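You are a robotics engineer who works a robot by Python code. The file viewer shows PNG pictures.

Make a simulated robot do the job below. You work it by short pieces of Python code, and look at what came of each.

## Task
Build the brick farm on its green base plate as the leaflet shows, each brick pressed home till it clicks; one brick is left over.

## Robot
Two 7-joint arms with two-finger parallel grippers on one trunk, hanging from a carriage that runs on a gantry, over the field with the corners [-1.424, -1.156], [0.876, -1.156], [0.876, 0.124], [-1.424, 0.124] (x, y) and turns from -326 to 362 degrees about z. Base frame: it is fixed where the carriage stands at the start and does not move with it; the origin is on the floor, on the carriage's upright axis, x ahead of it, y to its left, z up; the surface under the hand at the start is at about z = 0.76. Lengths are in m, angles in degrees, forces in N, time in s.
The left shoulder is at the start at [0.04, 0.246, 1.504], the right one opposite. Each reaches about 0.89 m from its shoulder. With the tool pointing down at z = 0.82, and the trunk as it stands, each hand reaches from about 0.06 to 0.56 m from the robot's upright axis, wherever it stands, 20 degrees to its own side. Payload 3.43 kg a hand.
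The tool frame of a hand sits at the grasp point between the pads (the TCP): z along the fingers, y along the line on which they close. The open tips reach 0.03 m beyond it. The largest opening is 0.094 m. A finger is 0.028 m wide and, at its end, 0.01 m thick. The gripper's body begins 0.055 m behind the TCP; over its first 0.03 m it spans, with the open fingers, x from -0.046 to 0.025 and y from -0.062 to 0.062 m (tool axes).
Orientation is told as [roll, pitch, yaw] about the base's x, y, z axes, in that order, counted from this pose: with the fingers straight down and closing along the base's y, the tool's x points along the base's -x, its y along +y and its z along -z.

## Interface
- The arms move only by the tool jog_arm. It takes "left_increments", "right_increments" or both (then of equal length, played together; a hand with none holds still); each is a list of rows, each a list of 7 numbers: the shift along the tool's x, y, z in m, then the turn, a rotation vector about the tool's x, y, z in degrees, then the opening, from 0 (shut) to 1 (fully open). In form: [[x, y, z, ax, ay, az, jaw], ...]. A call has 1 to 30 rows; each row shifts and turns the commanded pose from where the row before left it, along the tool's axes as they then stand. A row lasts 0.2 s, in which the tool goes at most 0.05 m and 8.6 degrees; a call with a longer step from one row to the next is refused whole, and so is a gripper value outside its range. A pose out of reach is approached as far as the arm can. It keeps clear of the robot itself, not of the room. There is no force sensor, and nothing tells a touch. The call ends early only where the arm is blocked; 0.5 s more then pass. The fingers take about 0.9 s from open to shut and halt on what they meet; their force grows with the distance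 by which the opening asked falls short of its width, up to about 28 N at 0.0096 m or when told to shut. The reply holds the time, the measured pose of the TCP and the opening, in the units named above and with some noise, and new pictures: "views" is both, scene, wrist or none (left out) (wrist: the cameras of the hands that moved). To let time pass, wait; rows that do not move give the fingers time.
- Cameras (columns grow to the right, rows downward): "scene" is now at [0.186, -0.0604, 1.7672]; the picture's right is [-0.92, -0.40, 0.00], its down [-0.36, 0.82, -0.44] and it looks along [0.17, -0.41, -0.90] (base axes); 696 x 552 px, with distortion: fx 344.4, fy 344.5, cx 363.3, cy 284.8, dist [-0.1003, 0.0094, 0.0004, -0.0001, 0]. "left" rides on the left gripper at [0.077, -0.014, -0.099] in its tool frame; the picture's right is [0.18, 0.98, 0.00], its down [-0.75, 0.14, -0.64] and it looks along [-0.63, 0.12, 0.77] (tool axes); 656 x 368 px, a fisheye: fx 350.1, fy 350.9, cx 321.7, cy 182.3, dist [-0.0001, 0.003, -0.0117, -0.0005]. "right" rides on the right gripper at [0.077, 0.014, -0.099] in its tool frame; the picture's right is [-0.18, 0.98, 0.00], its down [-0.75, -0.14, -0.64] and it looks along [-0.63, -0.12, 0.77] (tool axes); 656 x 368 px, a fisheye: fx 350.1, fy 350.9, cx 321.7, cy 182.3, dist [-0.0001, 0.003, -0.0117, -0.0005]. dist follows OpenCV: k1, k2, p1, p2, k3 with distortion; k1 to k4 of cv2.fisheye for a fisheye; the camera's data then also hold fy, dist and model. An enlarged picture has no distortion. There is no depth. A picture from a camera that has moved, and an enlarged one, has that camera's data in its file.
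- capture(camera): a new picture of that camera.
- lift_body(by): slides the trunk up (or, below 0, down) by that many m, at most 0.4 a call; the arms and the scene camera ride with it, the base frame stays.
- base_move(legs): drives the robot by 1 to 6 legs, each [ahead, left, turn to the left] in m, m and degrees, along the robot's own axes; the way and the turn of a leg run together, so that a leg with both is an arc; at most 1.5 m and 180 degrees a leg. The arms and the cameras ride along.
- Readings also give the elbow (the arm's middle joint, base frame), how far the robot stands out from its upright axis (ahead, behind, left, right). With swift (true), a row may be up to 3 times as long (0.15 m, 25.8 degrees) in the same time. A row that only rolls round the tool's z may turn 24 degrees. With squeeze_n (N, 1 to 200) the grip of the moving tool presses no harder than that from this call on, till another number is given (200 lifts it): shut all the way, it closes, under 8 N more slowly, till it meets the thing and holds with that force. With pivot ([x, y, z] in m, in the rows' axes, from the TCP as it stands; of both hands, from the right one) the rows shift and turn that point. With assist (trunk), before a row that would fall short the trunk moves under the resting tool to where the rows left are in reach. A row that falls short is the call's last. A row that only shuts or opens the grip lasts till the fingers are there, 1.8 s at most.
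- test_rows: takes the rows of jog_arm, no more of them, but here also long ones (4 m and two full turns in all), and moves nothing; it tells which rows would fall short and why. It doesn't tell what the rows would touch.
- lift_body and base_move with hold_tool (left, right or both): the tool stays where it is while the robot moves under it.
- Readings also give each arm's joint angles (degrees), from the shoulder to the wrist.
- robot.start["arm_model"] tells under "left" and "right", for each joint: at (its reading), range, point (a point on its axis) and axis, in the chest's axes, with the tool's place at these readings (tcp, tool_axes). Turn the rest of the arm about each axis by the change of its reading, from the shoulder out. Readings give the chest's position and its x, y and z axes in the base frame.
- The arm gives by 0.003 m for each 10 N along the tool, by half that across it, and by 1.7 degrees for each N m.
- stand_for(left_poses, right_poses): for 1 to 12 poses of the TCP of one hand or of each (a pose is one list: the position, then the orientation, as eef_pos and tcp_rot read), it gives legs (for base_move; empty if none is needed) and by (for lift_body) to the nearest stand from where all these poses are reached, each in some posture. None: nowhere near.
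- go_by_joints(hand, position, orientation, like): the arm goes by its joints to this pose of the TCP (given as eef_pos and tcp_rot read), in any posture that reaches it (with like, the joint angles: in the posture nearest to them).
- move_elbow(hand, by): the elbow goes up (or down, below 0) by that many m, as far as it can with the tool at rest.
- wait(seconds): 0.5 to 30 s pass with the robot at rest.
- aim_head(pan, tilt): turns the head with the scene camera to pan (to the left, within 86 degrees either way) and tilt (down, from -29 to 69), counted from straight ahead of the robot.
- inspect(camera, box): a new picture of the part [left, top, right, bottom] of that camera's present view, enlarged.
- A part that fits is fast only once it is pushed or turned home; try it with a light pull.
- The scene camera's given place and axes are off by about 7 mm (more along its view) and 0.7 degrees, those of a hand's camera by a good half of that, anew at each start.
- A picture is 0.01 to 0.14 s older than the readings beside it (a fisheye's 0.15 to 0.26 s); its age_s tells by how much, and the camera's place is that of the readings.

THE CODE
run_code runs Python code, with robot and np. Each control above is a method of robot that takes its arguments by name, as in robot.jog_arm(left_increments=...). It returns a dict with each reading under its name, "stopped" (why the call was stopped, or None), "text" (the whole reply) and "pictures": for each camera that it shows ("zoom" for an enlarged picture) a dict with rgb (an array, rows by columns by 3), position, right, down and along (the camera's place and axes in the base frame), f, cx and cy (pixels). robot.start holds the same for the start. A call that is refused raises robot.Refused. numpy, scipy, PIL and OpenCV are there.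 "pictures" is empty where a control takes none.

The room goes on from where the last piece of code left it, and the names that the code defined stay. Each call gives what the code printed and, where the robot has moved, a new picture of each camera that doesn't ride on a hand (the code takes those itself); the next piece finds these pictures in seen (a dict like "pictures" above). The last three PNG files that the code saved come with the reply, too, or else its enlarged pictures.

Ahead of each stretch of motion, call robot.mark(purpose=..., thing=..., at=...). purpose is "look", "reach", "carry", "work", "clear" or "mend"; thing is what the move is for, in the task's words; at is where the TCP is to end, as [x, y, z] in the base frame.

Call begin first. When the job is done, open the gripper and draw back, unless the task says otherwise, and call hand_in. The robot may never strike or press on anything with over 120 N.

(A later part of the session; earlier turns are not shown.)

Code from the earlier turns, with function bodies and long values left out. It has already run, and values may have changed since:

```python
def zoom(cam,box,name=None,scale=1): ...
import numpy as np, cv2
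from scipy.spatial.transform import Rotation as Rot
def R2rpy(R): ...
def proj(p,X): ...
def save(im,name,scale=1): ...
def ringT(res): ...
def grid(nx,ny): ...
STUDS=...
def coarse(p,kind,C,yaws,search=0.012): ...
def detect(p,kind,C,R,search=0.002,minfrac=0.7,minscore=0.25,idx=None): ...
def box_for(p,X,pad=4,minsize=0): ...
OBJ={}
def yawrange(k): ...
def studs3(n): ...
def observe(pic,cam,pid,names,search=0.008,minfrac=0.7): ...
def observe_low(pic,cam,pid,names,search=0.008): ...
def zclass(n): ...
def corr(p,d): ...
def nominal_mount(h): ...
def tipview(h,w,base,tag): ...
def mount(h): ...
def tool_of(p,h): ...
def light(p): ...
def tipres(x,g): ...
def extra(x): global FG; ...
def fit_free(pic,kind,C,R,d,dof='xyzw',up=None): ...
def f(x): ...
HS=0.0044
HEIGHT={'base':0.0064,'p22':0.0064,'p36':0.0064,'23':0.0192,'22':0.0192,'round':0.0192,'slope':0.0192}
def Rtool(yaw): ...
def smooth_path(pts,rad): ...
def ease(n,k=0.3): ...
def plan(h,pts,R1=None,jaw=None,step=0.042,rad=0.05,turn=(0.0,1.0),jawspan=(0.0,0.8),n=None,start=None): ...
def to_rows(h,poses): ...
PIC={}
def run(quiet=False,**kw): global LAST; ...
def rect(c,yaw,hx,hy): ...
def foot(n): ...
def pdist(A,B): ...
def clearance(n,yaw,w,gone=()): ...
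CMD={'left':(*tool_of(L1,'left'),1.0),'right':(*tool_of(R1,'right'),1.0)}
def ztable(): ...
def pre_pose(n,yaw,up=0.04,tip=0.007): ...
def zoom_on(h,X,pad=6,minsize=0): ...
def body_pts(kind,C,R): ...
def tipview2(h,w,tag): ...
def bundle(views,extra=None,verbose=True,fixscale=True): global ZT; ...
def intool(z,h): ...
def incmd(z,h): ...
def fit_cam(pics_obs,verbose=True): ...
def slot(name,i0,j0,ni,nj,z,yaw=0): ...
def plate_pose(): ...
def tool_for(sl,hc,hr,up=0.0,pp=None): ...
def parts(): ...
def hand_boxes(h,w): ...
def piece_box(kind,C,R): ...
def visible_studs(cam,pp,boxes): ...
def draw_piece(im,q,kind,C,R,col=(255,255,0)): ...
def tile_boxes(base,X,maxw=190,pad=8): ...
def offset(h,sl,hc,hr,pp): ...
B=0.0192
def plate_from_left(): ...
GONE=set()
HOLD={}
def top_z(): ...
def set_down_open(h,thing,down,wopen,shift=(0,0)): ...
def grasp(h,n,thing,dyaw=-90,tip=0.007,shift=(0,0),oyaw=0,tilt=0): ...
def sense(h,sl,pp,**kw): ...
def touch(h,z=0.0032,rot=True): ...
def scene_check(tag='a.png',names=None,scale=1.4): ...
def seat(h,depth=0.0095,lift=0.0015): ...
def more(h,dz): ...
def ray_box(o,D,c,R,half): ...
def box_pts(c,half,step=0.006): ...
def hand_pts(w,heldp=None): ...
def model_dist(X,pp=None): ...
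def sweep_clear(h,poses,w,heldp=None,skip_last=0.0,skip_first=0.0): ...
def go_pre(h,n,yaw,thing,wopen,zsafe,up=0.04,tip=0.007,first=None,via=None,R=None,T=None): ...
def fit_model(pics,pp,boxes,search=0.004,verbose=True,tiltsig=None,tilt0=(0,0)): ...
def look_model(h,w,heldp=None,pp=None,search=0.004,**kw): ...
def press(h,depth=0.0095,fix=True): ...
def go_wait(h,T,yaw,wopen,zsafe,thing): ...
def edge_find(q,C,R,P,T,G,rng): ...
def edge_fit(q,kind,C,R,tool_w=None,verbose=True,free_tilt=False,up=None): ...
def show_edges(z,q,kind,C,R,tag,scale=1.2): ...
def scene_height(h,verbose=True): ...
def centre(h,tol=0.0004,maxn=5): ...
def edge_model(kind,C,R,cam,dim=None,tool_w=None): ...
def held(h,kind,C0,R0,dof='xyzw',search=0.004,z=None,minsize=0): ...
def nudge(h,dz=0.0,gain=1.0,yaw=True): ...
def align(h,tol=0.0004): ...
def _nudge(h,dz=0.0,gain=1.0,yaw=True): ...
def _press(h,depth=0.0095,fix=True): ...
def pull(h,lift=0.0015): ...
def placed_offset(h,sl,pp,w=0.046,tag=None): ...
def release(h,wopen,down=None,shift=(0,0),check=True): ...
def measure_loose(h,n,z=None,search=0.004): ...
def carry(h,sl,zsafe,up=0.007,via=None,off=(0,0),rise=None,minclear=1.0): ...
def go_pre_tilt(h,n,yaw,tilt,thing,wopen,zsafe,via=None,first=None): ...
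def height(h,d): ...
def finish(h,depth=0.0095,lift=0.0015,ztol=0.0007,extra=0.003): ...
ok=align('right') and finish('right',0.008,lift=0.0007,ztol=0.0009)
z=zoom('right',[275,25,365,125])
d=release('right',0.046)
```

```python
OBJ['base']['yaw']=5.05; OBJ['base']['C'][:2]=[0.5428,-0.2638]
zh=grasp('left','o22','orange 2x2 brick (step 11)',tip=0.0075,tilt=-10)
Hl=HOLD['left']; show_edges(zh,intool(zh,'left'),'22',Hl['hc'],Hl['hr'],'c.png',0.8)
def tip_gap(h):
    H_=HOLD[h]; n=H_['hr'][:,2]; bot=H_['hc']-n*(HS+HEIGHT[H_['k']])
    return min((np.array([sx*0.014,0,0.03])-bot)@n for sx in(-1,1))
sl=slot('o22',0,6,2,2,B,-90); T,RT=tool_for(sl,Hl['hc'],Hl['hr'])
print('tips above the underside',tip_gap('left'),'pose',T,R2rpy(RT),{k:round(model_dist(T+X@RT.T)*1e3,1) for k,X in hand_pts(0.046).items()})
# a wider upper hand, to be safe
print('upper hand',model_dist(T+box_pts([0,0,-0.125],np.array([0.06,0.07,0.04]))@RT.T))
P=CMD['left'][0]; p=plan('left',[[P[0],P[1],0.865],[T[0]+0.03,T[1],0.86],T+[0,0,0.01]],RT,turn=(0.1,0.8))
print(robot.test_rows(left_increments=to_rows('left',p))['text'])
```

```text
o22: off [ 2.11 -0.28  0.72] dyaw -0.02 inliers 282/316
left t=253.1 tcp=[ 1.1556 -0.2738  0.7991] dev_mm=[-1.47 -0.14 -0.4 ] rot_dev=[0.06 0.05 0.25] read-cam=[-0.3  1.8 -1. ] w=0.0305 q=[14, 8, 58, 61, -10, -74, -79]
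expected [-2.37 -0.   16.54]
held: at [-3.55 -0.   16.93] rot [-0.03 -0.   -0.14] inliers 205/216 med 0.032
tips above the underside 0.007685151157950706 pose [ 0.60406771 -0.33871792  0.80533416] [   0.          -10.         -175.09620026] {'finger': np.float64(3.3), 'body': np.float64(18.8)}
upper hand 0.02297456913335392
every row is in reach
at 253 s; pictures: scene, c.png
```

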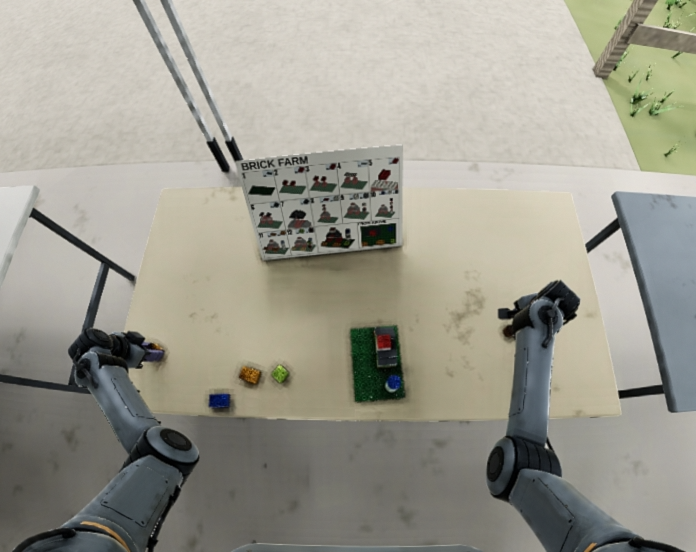

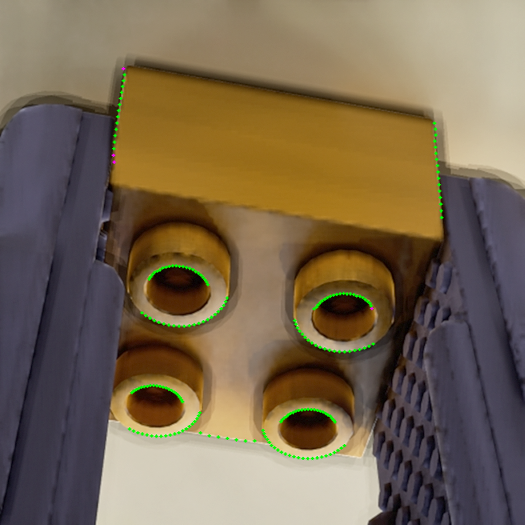

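```python
carry('left',sl,0.858,0.007,rise=0.865)
save(PIC['left']['rgb'],'a.png',1.3)
```

```text
rows 24 least clearance to the model on the way (mm) (30.4, 'piece', (0.605, -0.339, 0.84))
left t=258.0 tcp=[ 0.6042 -0.3398  0.813 ] dev_mm=[ 0.09 -1.1   0.63] rot_dev=[0.21 0.07 0.37] read-cam=[ 1.   0.7 -0.2] w=0.0305 q=[6, -10, -16, 71, -8, -76, -61]
held: at [-3.62 -0.02 17.02] rot [-0. -0. -0.] inliers 181/217 med 0.036
model: 39 studs, at [ 0.5418 -0.2624  0.7684] rpy [-0.21 -0.1   4.73] | mm res {'base': (39, 0.061)}
offset mm [ 1.3  -1.17  8.17] rot [0.21 0.1  0.32]
at 258 s; pictures: scene, a.png
```

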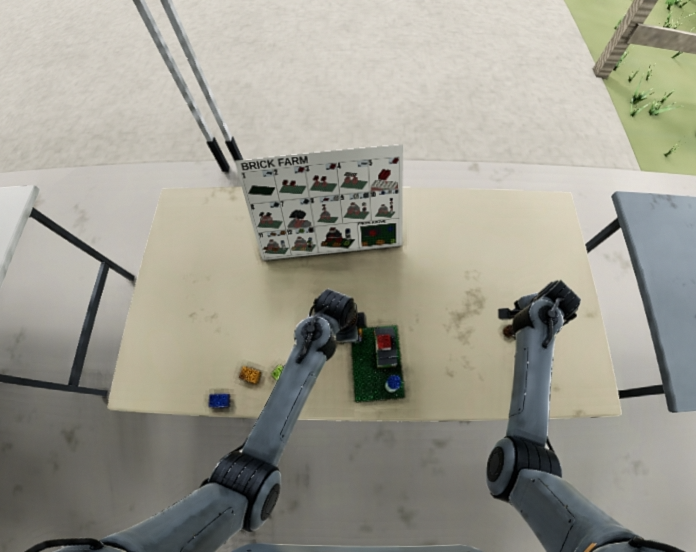

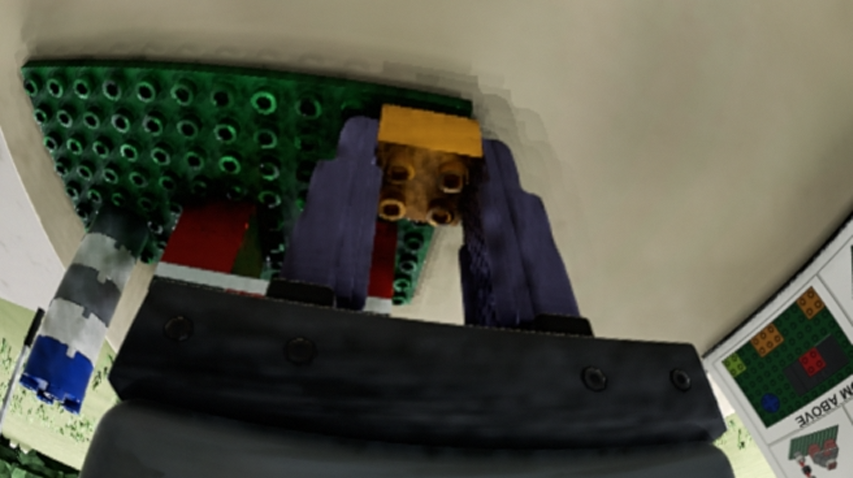

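```python
ok=align('left') and finish('left',0.008,lift=0.0004); print(ok)
save(HOLD['left']['z']['rgb'],'b.png',0.8)
z=zoom('left',[10,150,125,325]); save(255*(z['rgb']/255.)**0.7,'a.png',1.5); print({k:v for k,v in z.items() if k in('f','cx','cy')})
```

```text
left t=258.9 tcp=[ 0.602  -0.339   0.8098] dev_mm=[-0.72 -1.35  0.29] rot_dev=[0.22 0.12 0.31] read-cam=[ 0.7  0.8 -1.1] w=0.0305 q=[6, -10, -16, 70, -8, -75, -61]
held: at [-3.630e+00 -1.000e-02  1.704e+01] rot [0. 0. 0.] inliers 184/217 med 0.036
model: 40 studs, at [ 0.5424 -0.2623  0.7689] rpy [-0.19 -0.09  4.74] | mm res {'base': (40, 0.055)}
offset mm [-0.71 -0.11  4.99] rot [0.19 0.09 0.31]
left t=259.8 tcp=[ 0.6033 -0.3385  0.8085] dev_mm=[-0.09 -1.02  0.4 ] rot_dev=[0.36 0.17 0.31] read-cam=[2.1 1.  0.1] w=0.0305 q=[6, -10, -16, 70, -8, -75, -61]
held: at [-3.610e+00 -1.000e-02  1.702e+01] rot [-0.   -0.   -0.01] inliers 183/216 med 0.038
model: 37 studs, at [ 0.5425 -0.2624  0.7685] rpy [-0.26 -0.11  4.9 ] | mm res {'base': (37, 0.062)}
offset mm [-0.25  0.01  3.76] rot [0.26 0.11 0.16]
left t=261.1 tcp=[ 0.6031 -0.3392  0.8045] dev_mm=[-0.32 -1.68  8.31] rot_dev=[0.36 0.01 0.16] read-cam=[ 0.6  0.5 -0.1] w=0.0305 q=[6, -10, -16, 69, -8, -74, -61]
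held: at [-3.62 -0.05 16.99] rot [0.01 0.   0.07] inliers 186/216 med 0.033
model: 38 studs, at [ 0.5423 -0.2624  0.7607] rpy [-0.19  0.04  4.97] | mm res {'base': (38, 0.059)}
offset mm [-0.21  0.02 -0.  ] rot [ 0.19 -0.04  0.02]
height 0.21
left t=262.1 tcp=[ 0.6045 -0.3379  0.8053] dev_mm=[ 1.08 -0.38 -0.96] rot_dev=[ 0.03 -0.24  0.24] read-cam=[-0.6  1.9 -0. ] w=0.0305 q=[6, -9, -17, 70, -8, -74, -60]
held: at [-3.62 -0.02 16.98] rot [-0. -0. -0.] inliers 191/216 med 0.033
model: 40 studs, at [ 0.5423 -0.2626  0.7708] rpy [-0.24  0.02  5.01] | mm res {'base': (40, 0.063)}
offset mm [-0.25  0.11 -0.07] rot [ 0.24 -0.02 -0.02]
height 0.16
True
{'f': 864.8, 'cx': 1196.5, 'cy': 111.9}
at 262 s; pictures: scene, b.png, a.png
```

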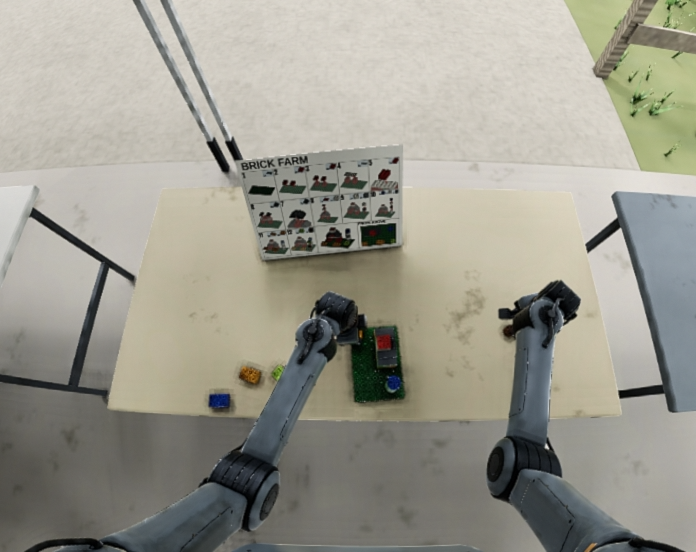

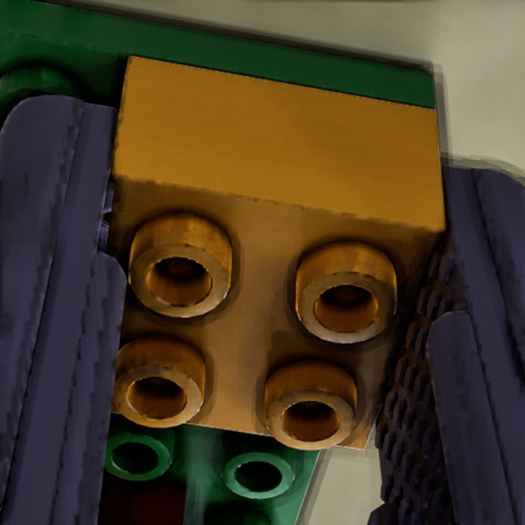

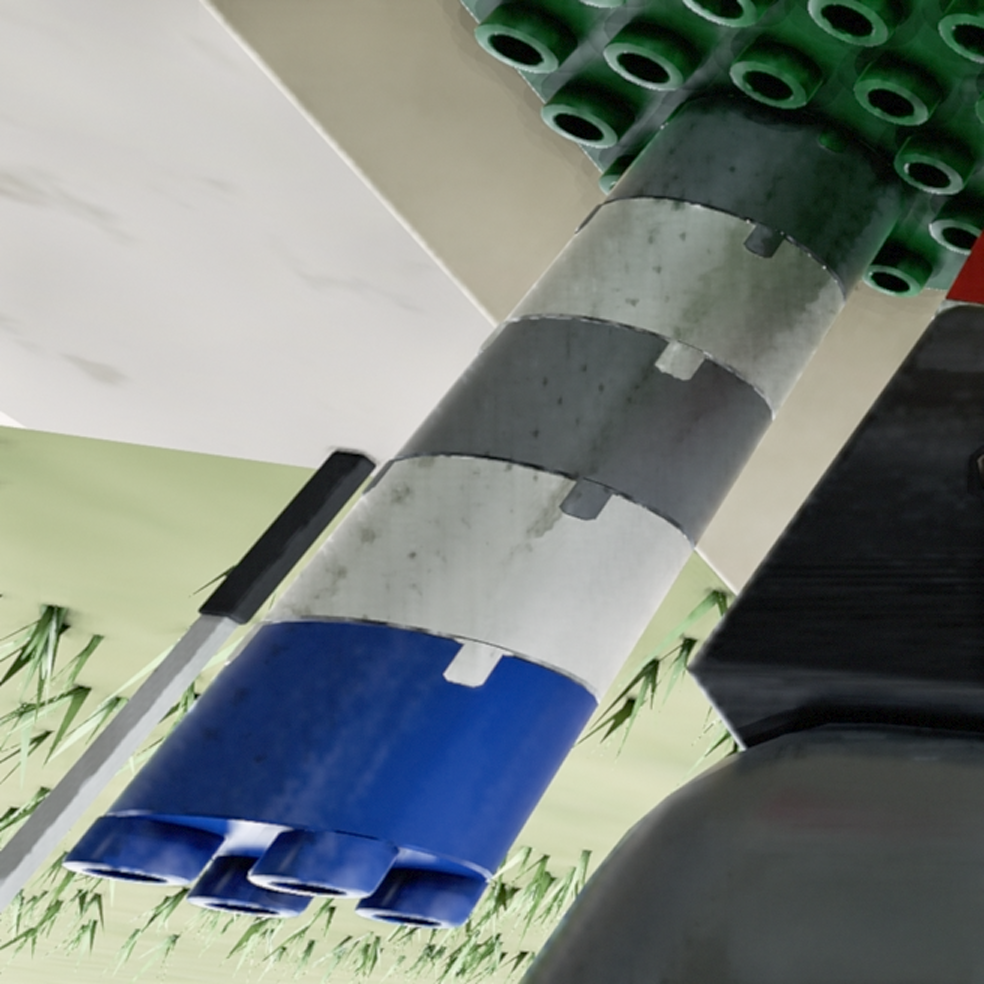

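```python
Hl=HOLD['left']; pp=Hl['pp']; q=incmd(z,'left'); im=cv2.resize((255*(z['rgb']/255.)**0.7).astype(np.uint8),None,fx=2,fy=2,interpolation=cv2.INTER_CUBIC)
q2=dict(q); q2['f']=q['f']*2; q2['cx']=q['cx']*2+.5; q2['cy']=q['cy']*2+.5
a=np.linspace(0,2*np.pi,120)
for lvl in range(6):
    c=np.array([-0.032,0.064,lvl*B-0.00445])+np.array([0.00026,-0.00055,0])*lvl/5
    X=pp[0]+(c+np.c_[0.0158*np.cos(a),0.0158*np.sin(a),0*a])@pp[1].T
    for u in proj(q2,X): cv2.circle(im,(int(u[0]*8),int(u[1]*8)),8,(255,0,255),-1,cv2.LINE_AA,3)
for s_ in STUDS['round']:
    X=pp[0]+(np.array([-0.03174+s_[0],0.06345+s_[1],5*B])+np.c_[0.003*np.cos(a[::3]),0.003*np.sin(a[::3]),0*a[::3]])@pp[1].T
    for u in proj(q2,X): cv2.circle(im,(int(u[0]*8),int(u[1]*8)),8,(255,255,0),-1,cv2.LINE_AA,3)
X=pp[0]+np.array([[-0.032,0.064,5*B],[-0.032,0.064,5*B+0.001]])@pp[1].T; print('px per mm of height',np.diff(proj(q2,X),axis=0))
save(im,'a.png')
```

```text
px per mm of height [[-10.38486182  14.56085049]]
at 262 s; pictures: a.png
```

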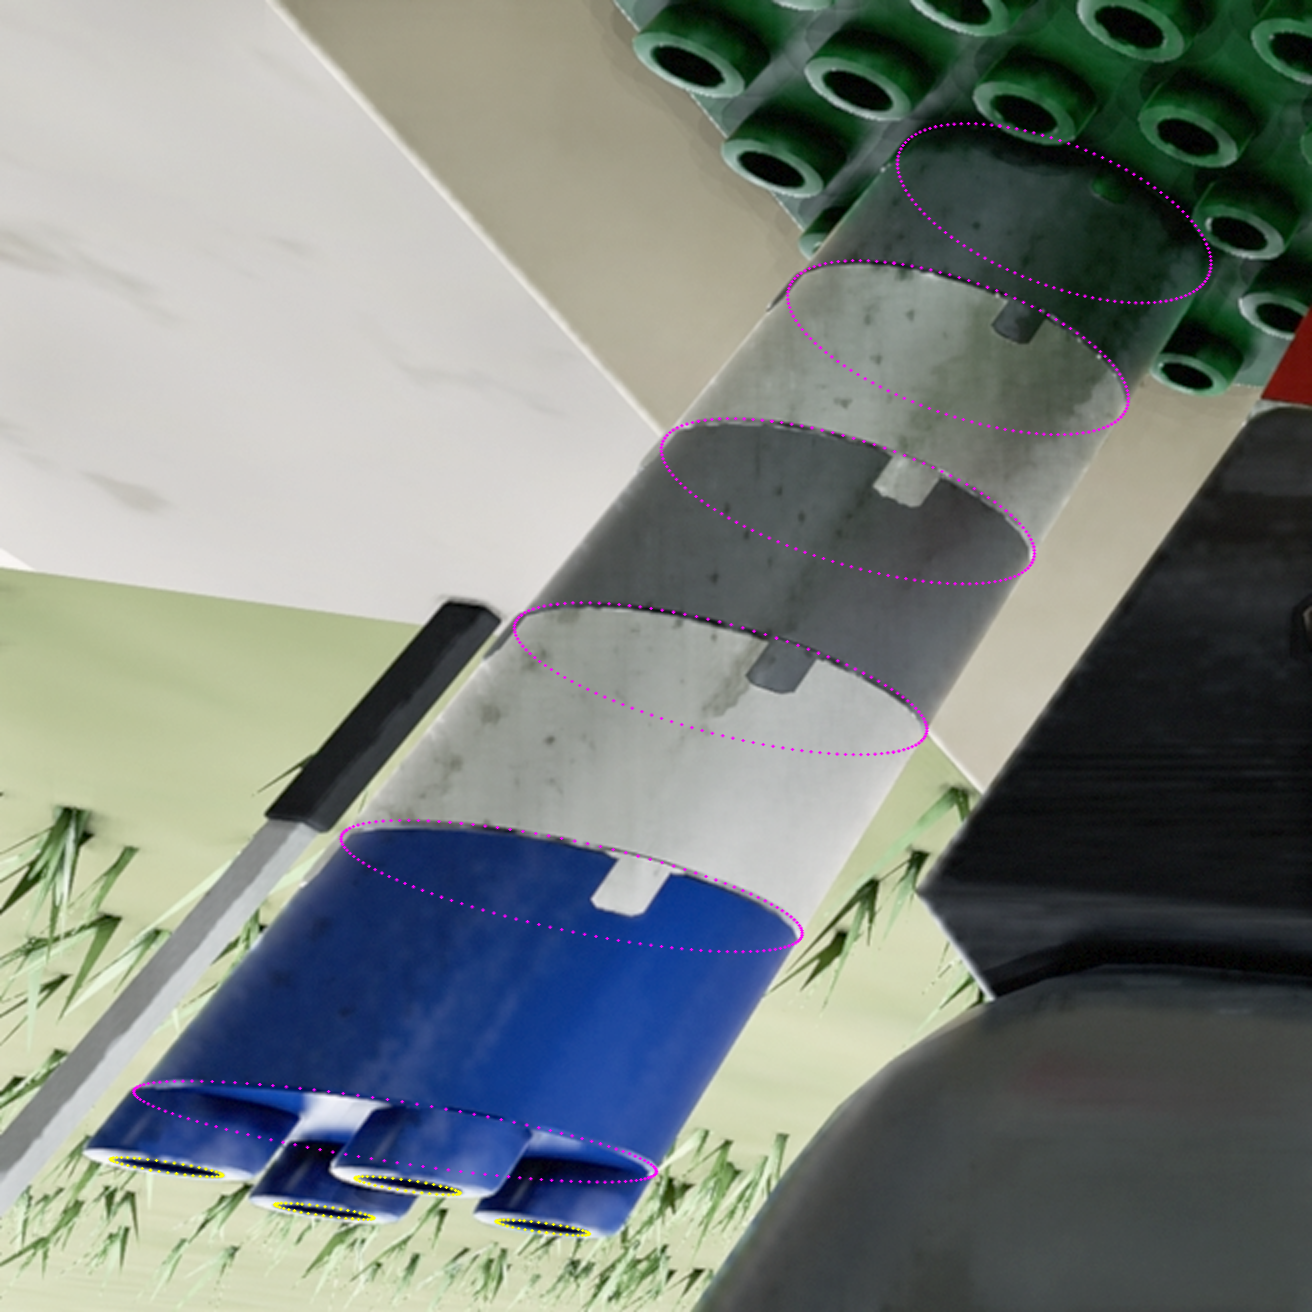

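```python
d=release('left',0.046)
print(clearance('o23',OBJ['o23']['yaw']-90,0.061,GONE))
go_pre_tilt('left','o23',OBJ['o23']['yaw']-90,-10,'orange 2x3 brick (step 11)',0.061,0.868)
save(PIC['left']['rgb'],'a.png',1.0)
zh=grasp('left','o23','orange 2x3 brick (step 11)',tip=0.0075,tilt=-10)
Hl=HOLD['left']; show_edges(zh,intool(zh,'left'),'23',Hl['hc'],Hl['hr'],'c.png',0.8)
sl=slot('o23',5,6,3,2,B,-90); T,RT=tool_for(sl,Hl['hc'],Hl['hr'])
print('tips above the underside',tip_gap('left'),'pose',T,R2rpy(RT),{k:round(model_dist(T+X@RT.T)*1e3,1) for k,X in hand_pts(0.061).items()})
```

```text
left t=263.0 tcp=[ 0.6036 -0.3384  0.8044] dev_mm=[ 0.26 -0.91 -0.91] rot_dev=[ 0.22 -0.22  0.24] read-cam=[0.2 1.2 0. ] w=0.0464 q=[6, -9, -17, 70, -8, -74, -60]
model: 36 studs, at [ 0.5424 -0.2624  0.7698] rpy [-0.04  0.13  5.02] | mm res {'base': (36, 0.062)}
free piece: inliers 289 311 offset mm [-0.12  0.05  0.15] rot [ 0.   -0.   -0.02]
plate {'C': array([ 0.54237662, -0.26240975,  0.7700737 ]), 'yaw': 5.021588722906599}
(9.5, 'lime')
rows 14 least clearance (mm) (6.9, 'finger', (0.603, -0.337, 0.813))
left t=267.1 tcp=[ 0.8758 -0.2193  0.8386] dev_mm=[-0.75 -0.4   0.3 ] rot_dev=[ 0.   -0.02  0.12] read-cam=[ 1.6  0.3 -2. ] w=0.0602 q=[-22, -8, 19, 106, -21, -74, -15]
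o23: off [ 0.53 -0.99  0.07] dyaw -0.06 inliers 409/429
left t=269.3 tcp=[ 0.8777 -0.219   0.7994] dev_mm=[0.56 0.9  0.6 ] rot_dev=[ 0.01 -0.05  0.19] read-cam=[ 0.6  0.5 -0.5] w=0.0465 q=[-21, -5, 16, 98, -18, -67, -15]
expected [-2.37  0.   16.54]
held: at [-3.190e+00  1.000e-02  1.658e+01] rot [-0.04  0.   -0.24] inliers 303/336 med 0.031
tips above the underside 0.007394040280144656 pose [ 0.59549365 -0.24972323  0.80504305] [   0.          -10.         -175.21774433] {'finger': np.float64(3.0), 'body': np.float64(18.0)}
at 269 s; pictures: scene, a.png, c.png
```

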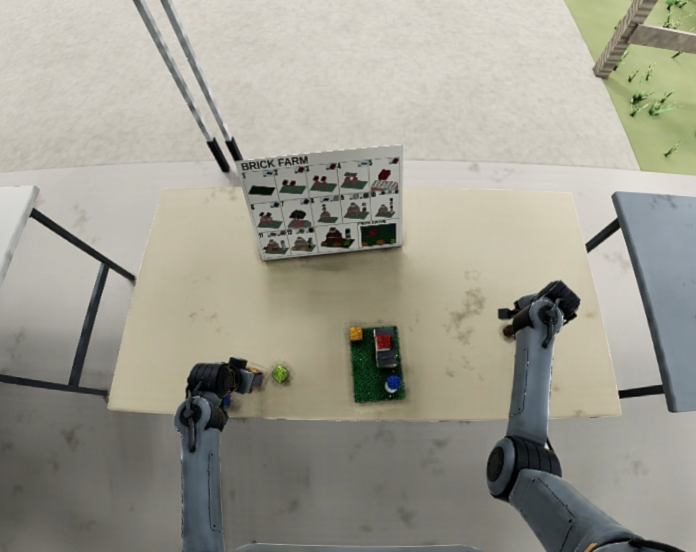

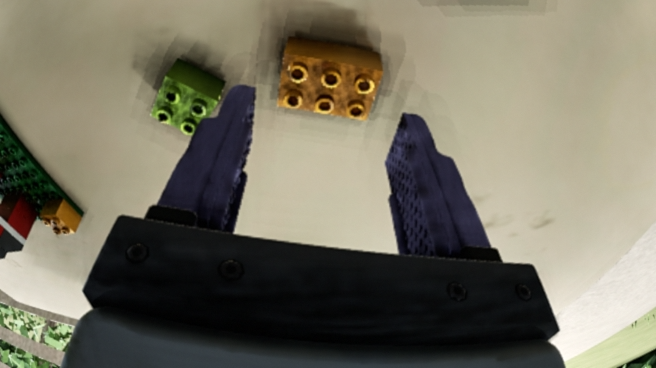

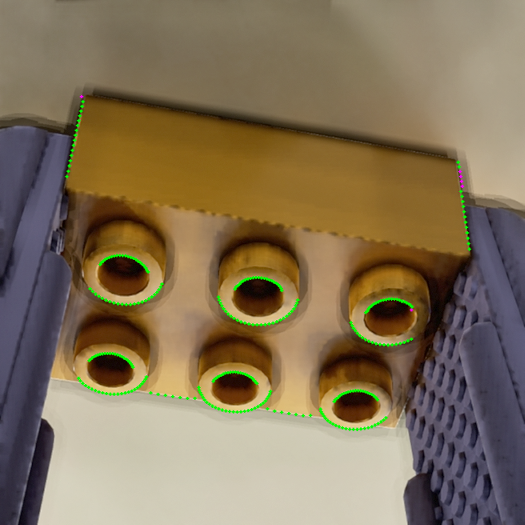

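```python
carry('left',sl,0.86,0.007,rise=0.872)
ok=align('left') and finish('left',0.0105,lift=0.0005); print(ok)
save(PIC['left']['rgb'],'a.png',1.3); save(HOLD['left']['z']['rgb'],'b.png',0.8)
```

```text
rows 20 least clearance to the model on the way (mm) (32.2, 'piece', (0.598, -0.249, 0.842))
left t=273.4 tcp=[ 0.595  -0.2503  0.8129] dev_mm=[-0.5  -0.57  0.85] rot_dev=[0.06 0.18 0.22] read-cam=[1.3 1.  0. ] w=0.0465 q=[-2, 1, -27, 84, -32, -74, -28]
held: at [-3.39e+00  1.00e-02  1.68e+01] rot [-0.   -0.   -0.02] inliers 277/335 med 0.043
model: 21 studs, at [ 0.542  -0.2613  0.7687] rpy [ 0.   -0.11  5.07] | mm res {'base': (17, 0.041), 'o22': (4, 0.029)}
offset mm [ 0.07 -1.15  8.14] rot [-0.    0.11 -0.02]
left t=274.3 tcp=[ 0.5961 -0.249   0.8093] dev_mm=[ 0.83 -0.39  0.04] rot_dev=[-0.02  0.07  0.2 ] read-cam=[ 0.2  0.1 -0.2] w=0.0465 q=[-2, 1, -27, 83, -31, -73, -28]
held: at [-3.390e+00  1.000e-02  1.679e+01] rot [0. 0. 0.] inliers 271/336 med 0.045
model: 20 studs, at [ 0.5422 -0.2619  0.7695] rpy [-0.02 -0.07  5.07] | mm res {'base': (16, 0.046), 'o22': (4, 0.018)}
offset mm [-0.18  0.6   4.6 ] rot [ 0.02  0.07 -0.02]
left t=275.2 tcp=[ 0.5955 -0.2493  0.8083] dev_mm=[-0.09 -0.04 -0.05] rot_dev=[0.05 0.03 0.21] read-cam=[1.3 0.5 0. ] w=0.0465 q=[-2, 1, -27, 83, -31, -73, -28]
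held: at [-3.38  0.   16.79] rot [0. 0. 0.] inliers 271/334 med 0.046
model: 20 studs, at [ 0.5424 -0.2619  0.7696] rpy [-0.05 -0.07  4.99] | mm res {'base': (16, 0.048), 'o22': (4, 0.021)}
offset mm [-0.12 -0.02  3.55] rot [0.05 0.07 0.06]
left t=276.7 tcp=[ 0.5952 -0.2498  0.8042] dev_mm=[-0.36 -0.58 10.94] rot_dev=[ 0.12  0.16 -0.02] read-cam=[ 1.  -1.7  0.8] w=0.0465 q=[-2, 2, -28, 82, -31, -72, -28]
held: at [-3.41 -0.03 16.78] rot [ 0.01 -0.    0.03] inliers 276/335 med 0.043
model: 19 studs, at [ 0.5424 -0.2619  0.7581] rpy [-0.04 -0.17  5.07] | mm res {'base': (15, 0.04), 'o22': (4, 0.032)}
offset mm [-0.17 -0.07 -0.1 ] rot [ 0.04  0.17 -0.06]
height 0.08
left t=277.6 tcp=[ 0.5956 -0.2484  0.8075] dev_mm=[-0.01  0.9   1.42] rot_dev=[-0.02 -0.17  0.18] read-cam=[ 0.  -2.  -3.1] w=0.0465 q=[-2, 2, -28, 82, -31, -72, -27]
held: at [-3.39  0.   16.76] rot [-0.   -0.   -0.01] inliers 283/334 med 0.042
model: 18 studs, at [ 0.5424 -0.2619  0.7709] rpy [-0.01 -0.14  5.05] | mm res {'base': (14, 0.039), 'o22': (4, 0.039)}
offset mm [-0.17 -0.02 -0.06] rot [ 0.01  0.14 -0.03]
height 0.11
True
at 278 s; pictures: scene, a.png, b.png
```

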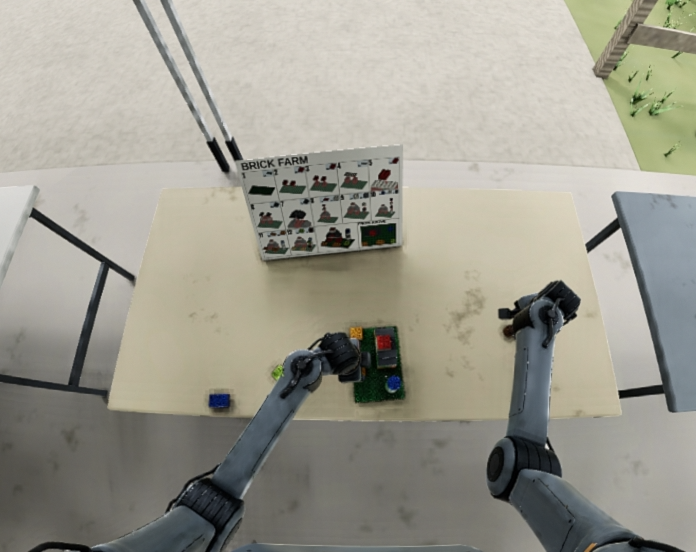

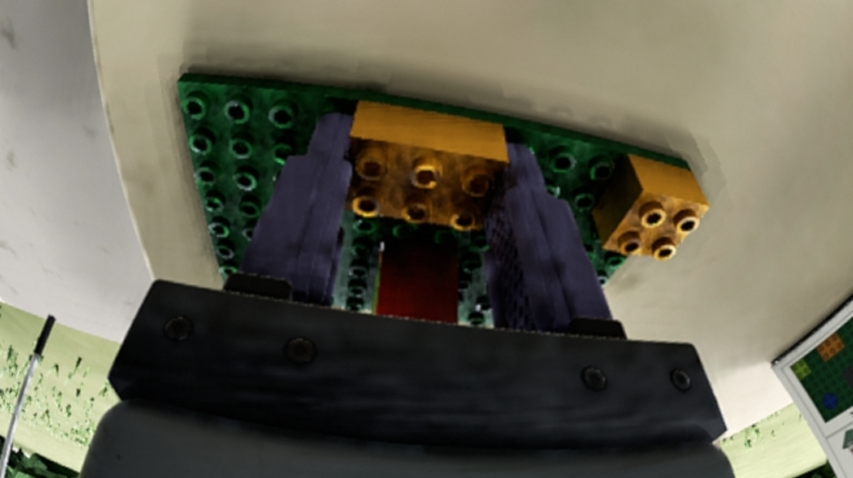

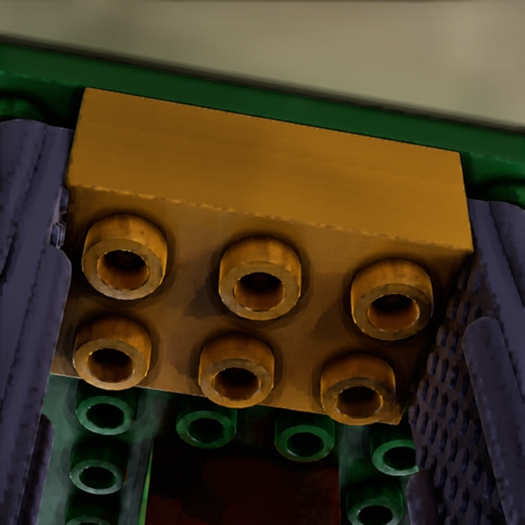

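```python
d=release('left',0.061)
go_pre('left','lime',OBJ['lime']['yaw']-90,'lime brick (step 12)',0.046,0.868)
zh=grasp('right','brown','brown round brick (step 12)',dyaw=-180,oyaw=-90,tip=0.008)
Hr=HOLD['right']; show_edges(zh,intool(zh,'right'),'round',Hr['hc'],Hr['hr'],'c.png',0.8)
sl=slot('brown',10,6,2,2,B,-90); T,RT=tool_for(sl,Hr['hc'],Hr['hr'])
print('tips above the underside',tip_gap('right'),'pose',T,R2rpy(RT),{k:round(model_dist(T+X@RT.T)*1e3,1) for k,X in hand_pts(0.046).items()})
P=CMD['right'][0]; p=plan('right',[[P[0],P[1],0.87],[0.42,-0.235,0.93],[T[0],T[1],0.93],T+[0,0,0.01]],RT,turn=(0.1,0.8),rad=0.04)
print(robot.test_rows(right_increments=to_rows('right',p))['text'])
```

```text
left t=278.5 tcp=[ 0.5956 -0.2485  0.807 ] dev_mm=[0.02 0.7  2.09] rot_dev=[-0.   -0.19  0.19] read-cam=[-0.1 -2.2 -3. ] w=0.0616 q=[-2, 2, -28, 82, -31, -72, -27]
model: 17 studs, at [ 0.5425 -0.2619  0.7701] rpy [-0.04  0.06  5.06] | mm res {'base': (14, 0.038), 'o22': (3, 0.018)}
free piece: inliers 385 422 offset mm [-0.05 -0.03  0.01] rot [-0.    0.   -0.03]
plate {'C': array([ 0.54246984, -0.26193544,  0.7700737 ]), 'yaw': 5.061076964035997}
rows 10 least clearance (mm) (6.4, 'finger', (0.596, -0.249, 0.815))
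left t=280.9 tcp=[ 0.7947 -0.2288  0.8363] dev_mm=[-0.02 -0.36  0.07] rot_dev=[ 0.23 -0.12  0.34] read-cam=[ 1.9  0.2 -1.5] w=0.0464 q=[-16, 3, -2, 101, -24, -84, -14]
brown: off [-0.94  1.29 -0.6 ] dyaw -0.05 inliers 208/237
right t=283.0 tcp=[ 0.174  -0.3482  0.7963] dev_mm=[ 1.19  0.51 -0.42] rot_dev=[ 0.04 -0.03  0.09] read-cam=[ 0.4 -0.1  0.4] w=0.0304 q=[12, -2, 25, 66, 27, -76, 25]
expected [ 0.   0.  14.4]
held: at [ 0.64 -0.19 13.91] rot [0.   0.   0.17] inliers 170/182 med 0.027
tips above the underside 0.0075107213620784746 pose [ 0.58260753 -0.17826511  0.80318442] [   0.            0.         -174.76476642] {'finger': np.float64(3.1), 'body': np.float64(17.4)}
every row is in reach
at 283 s; pictures: scene, c.png
```

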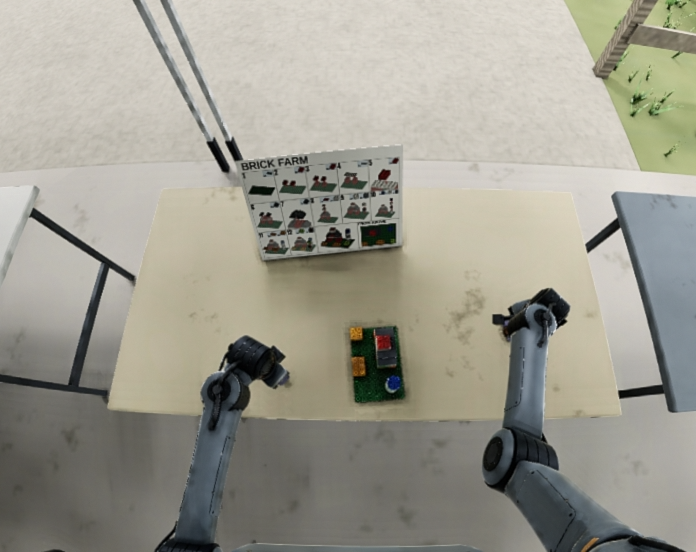

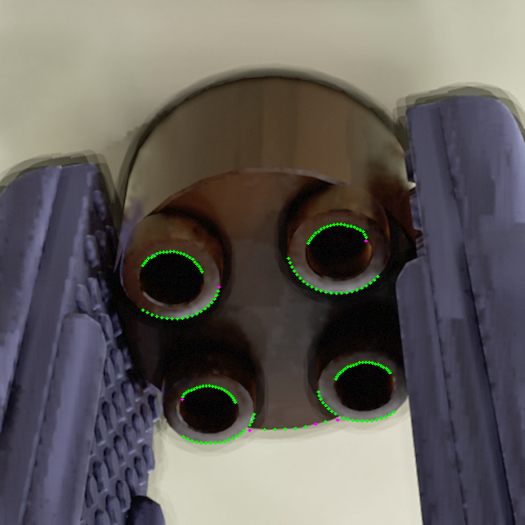

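```python
carry('right',sl,0.932,0.007,via=[[0.42,-0.225,0.932]],rise=0.87,minclear=10)
save(PIC['right']['rgb'],'a.png',1.3)
show_edges(Hr['z'],intool(Hr['z'],'right'),'round',Hr['hc'],Hr['hr'],'b.png',0.8)
```

```text
rows 24 least clearance to the model on the way (mm) (28.4, 'piece', (0.545, -0.189, 0.93))
right t=287.9 tcp=[ 0.5824 -0.1771  0.8124] dev_mm=[-0.18  1.2   2.21] rot_dev=[-0.06 -0.14  0.18] read-cam=[ 1.3 -0.2 -1.8] w=0.0304 q=[-8, -1, -48, 86, 40, -79, 92]
held: at [ 0.76 -0.14 13.6 ] rot [ 0.    0.   -0.07] inliers 162/178 med 0.028
model: 26 studs, at [ 0.5425 -0.2625  0.7685] rpy [ 0.02 -0.03  4.9 ] | mm res {'base': (18, 0.09), 'o23': (4, 0.046), 'o22': (4, 0.092)}
offset mm [-0.11  0.6   8.8 ] rot [-0.02  0.03  0.23]
at 288 s; pictures: scene, a.png, b.png
```

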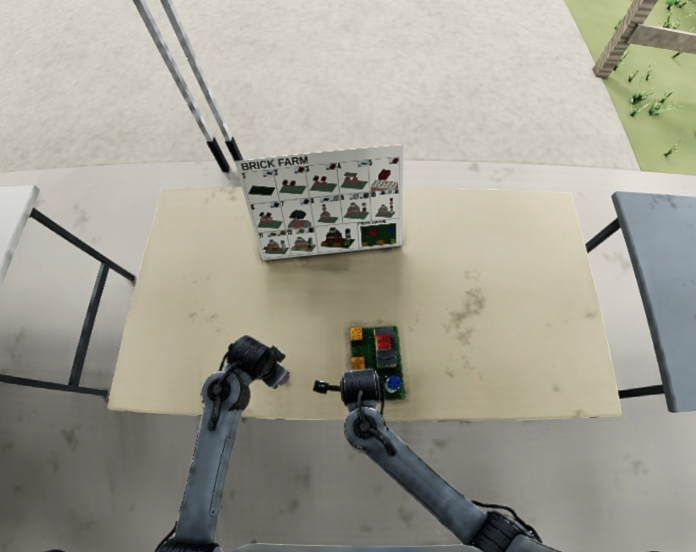

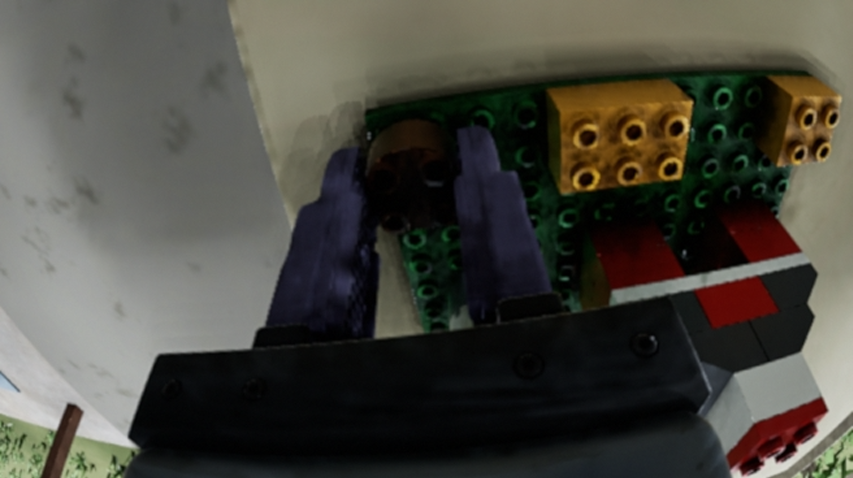

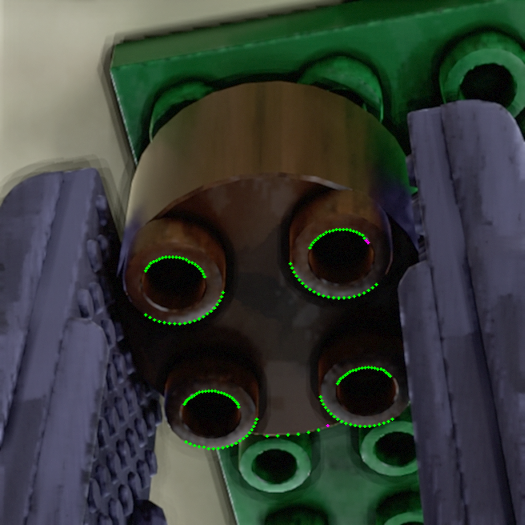

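```python
ok=align('right') and finish('right',0.008,lift=0.0004); print(ok)
save(HOLD['right']['z']['rgb'],'b.png',0.8)
z=zoom('right',[440,140,656,368]); save(255*(z['rgb']/255.)**0.6,'a.png',1.5)
```

```text
right t=288.8 tcp=[ 0.5816 -0.1793  0.8087] dev_mm=[-1.13 -0.48  1.95] rot_dev=[-0.1  -0.04  0.25] read-cam=[ 1.2  0.4 -1.2] w=0.0304 q=[-8, -2, -47, 86, 40, -78, 92]
held: at [ 0.8  -0.11 13.46] rot [0.   0.   0.04] inliers 158/179 med 0.029
model: 26 studs, at [ 0.5425 -0.2619  0.7683] rpy [ 0.08 -0.05  4.87] | mm res {'base': (18, 0.089), 'o23': (4, 0.049), 'o22': (4, 0.069)}
offset mm [-0.07 -0.51  5.62] rot [-0.08  0.05  0.22]
right t=289.7 tcp=[ 0.5826 -0.1791  0.8071] dev_mm=[-0.18 -0.77  2.4 ] rot_dev=[-0.2  -0.09  0.25] read-cam=[ 0.8 -0.6 -1.3] w=0.0304 q=[-9, -2, -47, 85, 40, -78, 92]
held: at [ 0.81 -0.1  13.44] rot [ 0.    0.   -0.01] inliers 156/179 med 0.032
model: 29 studs, at [ 0.5425 -0.262   0.7681] rpy [ 0.15 -0.02  4.83] | mm res {'base': (20, 0.09), 'o23': (5, 0.033), 'o22': (4, 0.073)}
offset mm [0.01 0.03 3.68] rot [-0.15  0.02  0.27]
right t=291.0 tcp=[ 0.5829 -0.1791  0.8029] dev_mm=[ 0.05 -0.78  9.96] rot_dev=[ 0.03 -0.04  0.19] read-cam=[-0.2 -0.2 -2.1] w=0.0304 q=[-9, -3, -46, 84, 39, -77, 92]
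held: at [ 0.83 -0.13 13.4 ] rot [ 0.    0.   -0.01] inliers 160/179 med 0.031
model: 26 studs, at [ 0.5426 -0.2619  0.7603] rpy [-0.08 -0.03  4.92] | mm res {'base': (17, 0.08), 'o23': (5, 0.031), 'o22': (4, 0.071)}
offset mm [ 0.02 -0.02  0.16] rot [0.08 0.03 0.19]
height 0.12
right t=291.9 tcp=[ 0.583  -0.1775  0.8037] dev_mm=[0.2  0.88 0.31] rot_dev=[ 0.14 -0.2   0.35] read-cam=[ 1.1 -0.6 -0.5] w=0.0304 q=[-9, -2, -46, 85, 40, -78, 92]
held: at [ 0.8  -0.11 13.44] rot [ 0.    0.   -0.01] inliers 153/179 med 0.032
model: 28 studs, at [ 0.5426 -0.262   0.7706] rpy [-0.01 -0.05  4.93] | mm res {'base': (19, 0.103), 'o23': (5, 0.029), 'o22': (4, 0.075)}
offset mm [0.01 0.   0.18] rot [0.01 0.05 0.19]
height 0.17
True
at 292 s; pictures: scene, b.png, a.png
```

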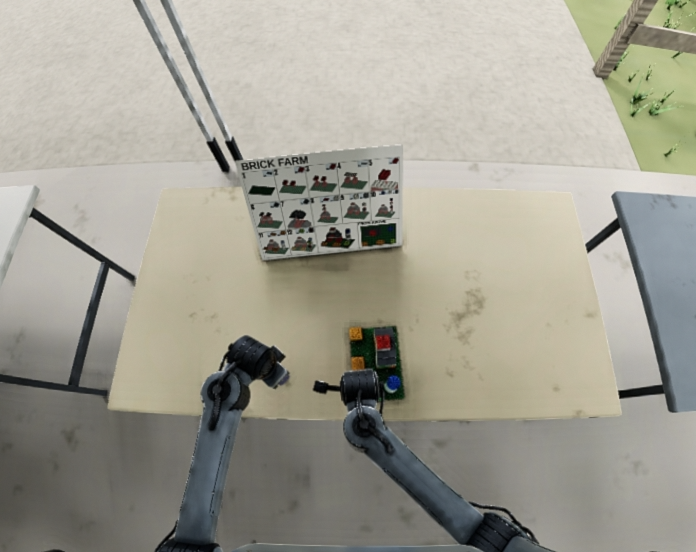

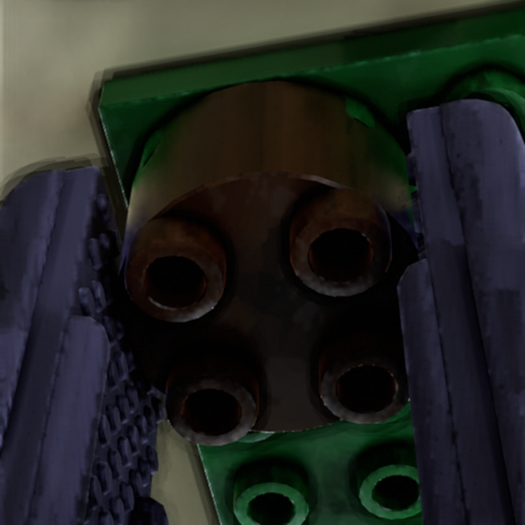

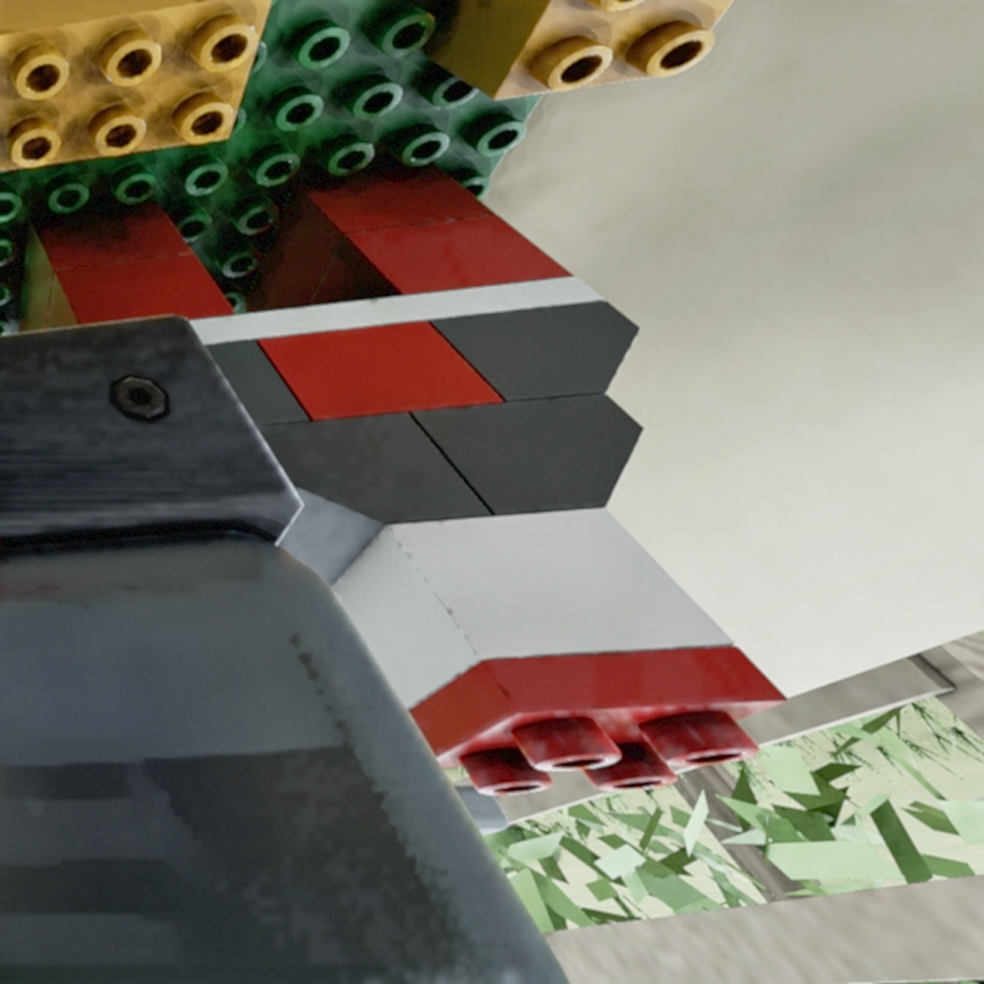

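```python
d=release('right',0.046)
P=CMD['right'][0]; T=np.array([0.33,-0.2,0.94])
p=plan('right',[[P[0],P[1],0.94],T],None,1.0,jawspan=(0.3,0.9),rad=0.04)
cl=sweep_clear('right',p,0.094,skip_first=0.04); cl2=sweep_clear('right',p,0.046); print(cl,cl2); assert cl2[0]>2
robot.mark(purpose='clear',thing='brown round brick (step 12)',at=T.tolist()); run(right=p)
zh=grasp('left','lime','lime brick (step 12)',tip=0.007)
sl=slot('lime',10,6,2,2,2*B,-90); Hl=HOLD['left']; T,RT=tool_for(sl,Hl['hc'],Hl['hr'])
print('pose',T,R2rpy(RT),{k:round(model_dist(T+X@RT.T)*1e3,1) for k,X in hand_pts(0.046).items()})
carry('left',sl,0.868,0.007,minclear=10)
ok=align('left') and finish('left',0.008,lift=0.0004); print(ok)
save(PIC['left']['rgb'],'a.png',1.3); save(HOLD['left']['z']['rgb'],'b.png',0.8)
```

```text
right t=292.8 tcp=[ 0.5835 -0.1787  0.8048] dev_mm=[ 0.71 -0.41  2.38] rot_dev=[ 0.18 -0.22 -0.19] read-cam=[ 0.4  0.4 -0.9] w=0.0462 q=[-9, -3, -46, 85, 40, -78, 92]
model: 28 studs, at [ 0.543  -0.262   0.7689] rpy [-0.13  0.08  5.07] | mm res {'base': (19, 0.093), 'o23': (5, 0.043), 'o22': (4, 0.093)}
free piece: inliers 200 233 offset mm [-0.15  0.04 -0.11] rot [ 0.   -0.    0.05]
plate {'C': array([ 0.54304388, -0.26197634,  0.7700737 ]), 'yaw': 5.0718257068057016}
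(28.9, 'finger', (0.583, -0.178, 0.848)) (6.9, 'finger', (0.583, -0.178, 0.813))
right t=295.7 tcp=[ 0.3301 -0.2007  0.9397] dev_mm=[ 0.12 -0.72 -0.33] rot_dev=[-0.11 -0.23 -0.14] read-cam=[ 0.1 -0.5  0. ] w=0.0935 q=[-16, 22, -25, 121, 62, -103, 55]
lime: off [-0.08  0.4   0.13] dyaw -0.30 inliers 291/322
left t=297.3 tcp=[ 0.7949 -0.228   0.7964] dev_mm=[0.28 0.07 0.02] rot_dev=[0.16 0.01 0.09] read-cam=[ 0.4  0.  -1.8] w=0.0306 q=[-15, 6, -6, 93, -21, -78, -12]
expected [ 0.   0.  13.4]
held: at [-0.78 -0.09 13.19] rot [0.   0.   0.12] inliers 199/220 med 0.030
pose [ 0.58457324 -0.17806419  0.82166219] [   0.           0.        -174.8049542] {'finger': np.float64(7.4), 'body': np.float64(21.6)}
rows 15 least clearance to the model on the way (mm) (28.4, 'piece', (0.589, -0.179, 0.854))
left t=300.5 tcp=[ 0.5842 -0.1786  0.8285] dev_mm=[-0.4  -0.58 -0.19] rot_dev=[-0.16  0.09  0.25] read-cam=[ 1.1 -0.1 -1.2] w=0.0306 q=[-3, 8, -43, 92, -29, -83, -12]
held: at [-0.73 -0.03 12.95] rot [ 0.    0.   -0.01] inliers 192/219 med 0.034
model: 22 studs, at [ 0.5434 -0.2617  0.7694] rpy [ 0.16 -0.18  4.65] | mm res {'base': (13, 0.092), 'o23': (5, 0.036), 'o22': (4, 0.044)}
offset mm [-0.82  0.15  7.53] rot [-0.16  0.18  0.44]
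left t=301.4 tcp=[ 0.5841 -0.1785  0.8258] dev_mm=[-1.29 -0.4  -0.69] rot_dev=[-0.07  0.09  0.37] read-cam=[1.9 1.2 0.1] w=0.0306 q=[-3, 8, -44, 92, -29, -83, -12]
held: at [-0.71 -0.02 12.91] rot [ 0.    0.   -0.01] inliers 193/219 med 0.033
model: 22 studs, at [ 0.5437 -0.2622  0.769 ] rpy [ 0.03 -0.26  4.65] | mm res {'base': (13, 0.096), 'o23': (5, 0.025), 'o22': (4, 0.032)}
offset mm [-0.27  0.39  5.95] rot [-0.02  0.26  0.44]
left t=302.3 tcp=[ 0.5851 -0.1779  0.8247] dev_mm=[-0.59  0.56  0.61] rot_dev=[0.03 0.01 0.27] read-cam=[ 1.  -0.1  0.7] w=0.0306 q=[-3, 8, -44, 91, -29, -83, -12]
held: at [-0.73 -0.02 12.94] rot [ 0.    0.   -0.01] inliers 194/219 med 0.032
model: 23 studs, at [ 0.5437 -0.2623  0.7687] rpy [ 0.15 -0.24  4.72] | mm res {'base': (15, 0.079), 'o23': (4, 0.029), 'o22': (4, 0.04)}
offset mm [0.06 0.1  3.61] rot [-0.15  0.24  0.38]
left t=303.6 tcp=[ 0.5853 -0.1794  0.8195] dev_mm=[-0.45 -0.88  7.15] rot_dev=[-0.07 -0.02  0.25] read-cam=[0.4 1.3 1.1] w=0.0306 q=[-3, 8, -44, 90, -29, -82, -12]
held: at [-0.72 -0.03 12.92] rot [ 0.  0. -0.] inliers 193/219 med 0.033
model: 21 studs, at [ 0.5439 -0.2622  0.7607] rpy [ 0.11 -0.17  4.76] | mm res {'base': (13, 0.081), 'o23': (4, 0.023), 'o22': (4, 0.096)}
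offset mm [-0.04 -0.   -0.  ] rot [-0.11  0.17  0.33]
height 0.05
left t=304.9 tcp=[ 0.5846 -0.1797  0.8217] dev_mm=[-1.14 -1.19 -0.73] rot_dev=[ 0.16 -0.06  0.33] read-cam=[0.6 0.5 0.1] w=0.0306 q=[-3, 8, -44, 91, -29, -83, -12]
held: at [-0.72 -0.02 12.93] rot [ 0.    0.   -0.01] inliers 193/219 med 0.032
model: 23 studs, at [ 0.5438 -0.2624  0.7705] rpy [ 0.09 -0.13  4.77] | mm res {'base': (15, 0.081), 'o23': (4, 0.043), 'o22': (4, 0.04)}
offset mm [0.03 0.12 0.31] rot [-0.09  0.13  0.34]
height 0.24
True
at 305 s; pictures: scene, a.png, b.png
```

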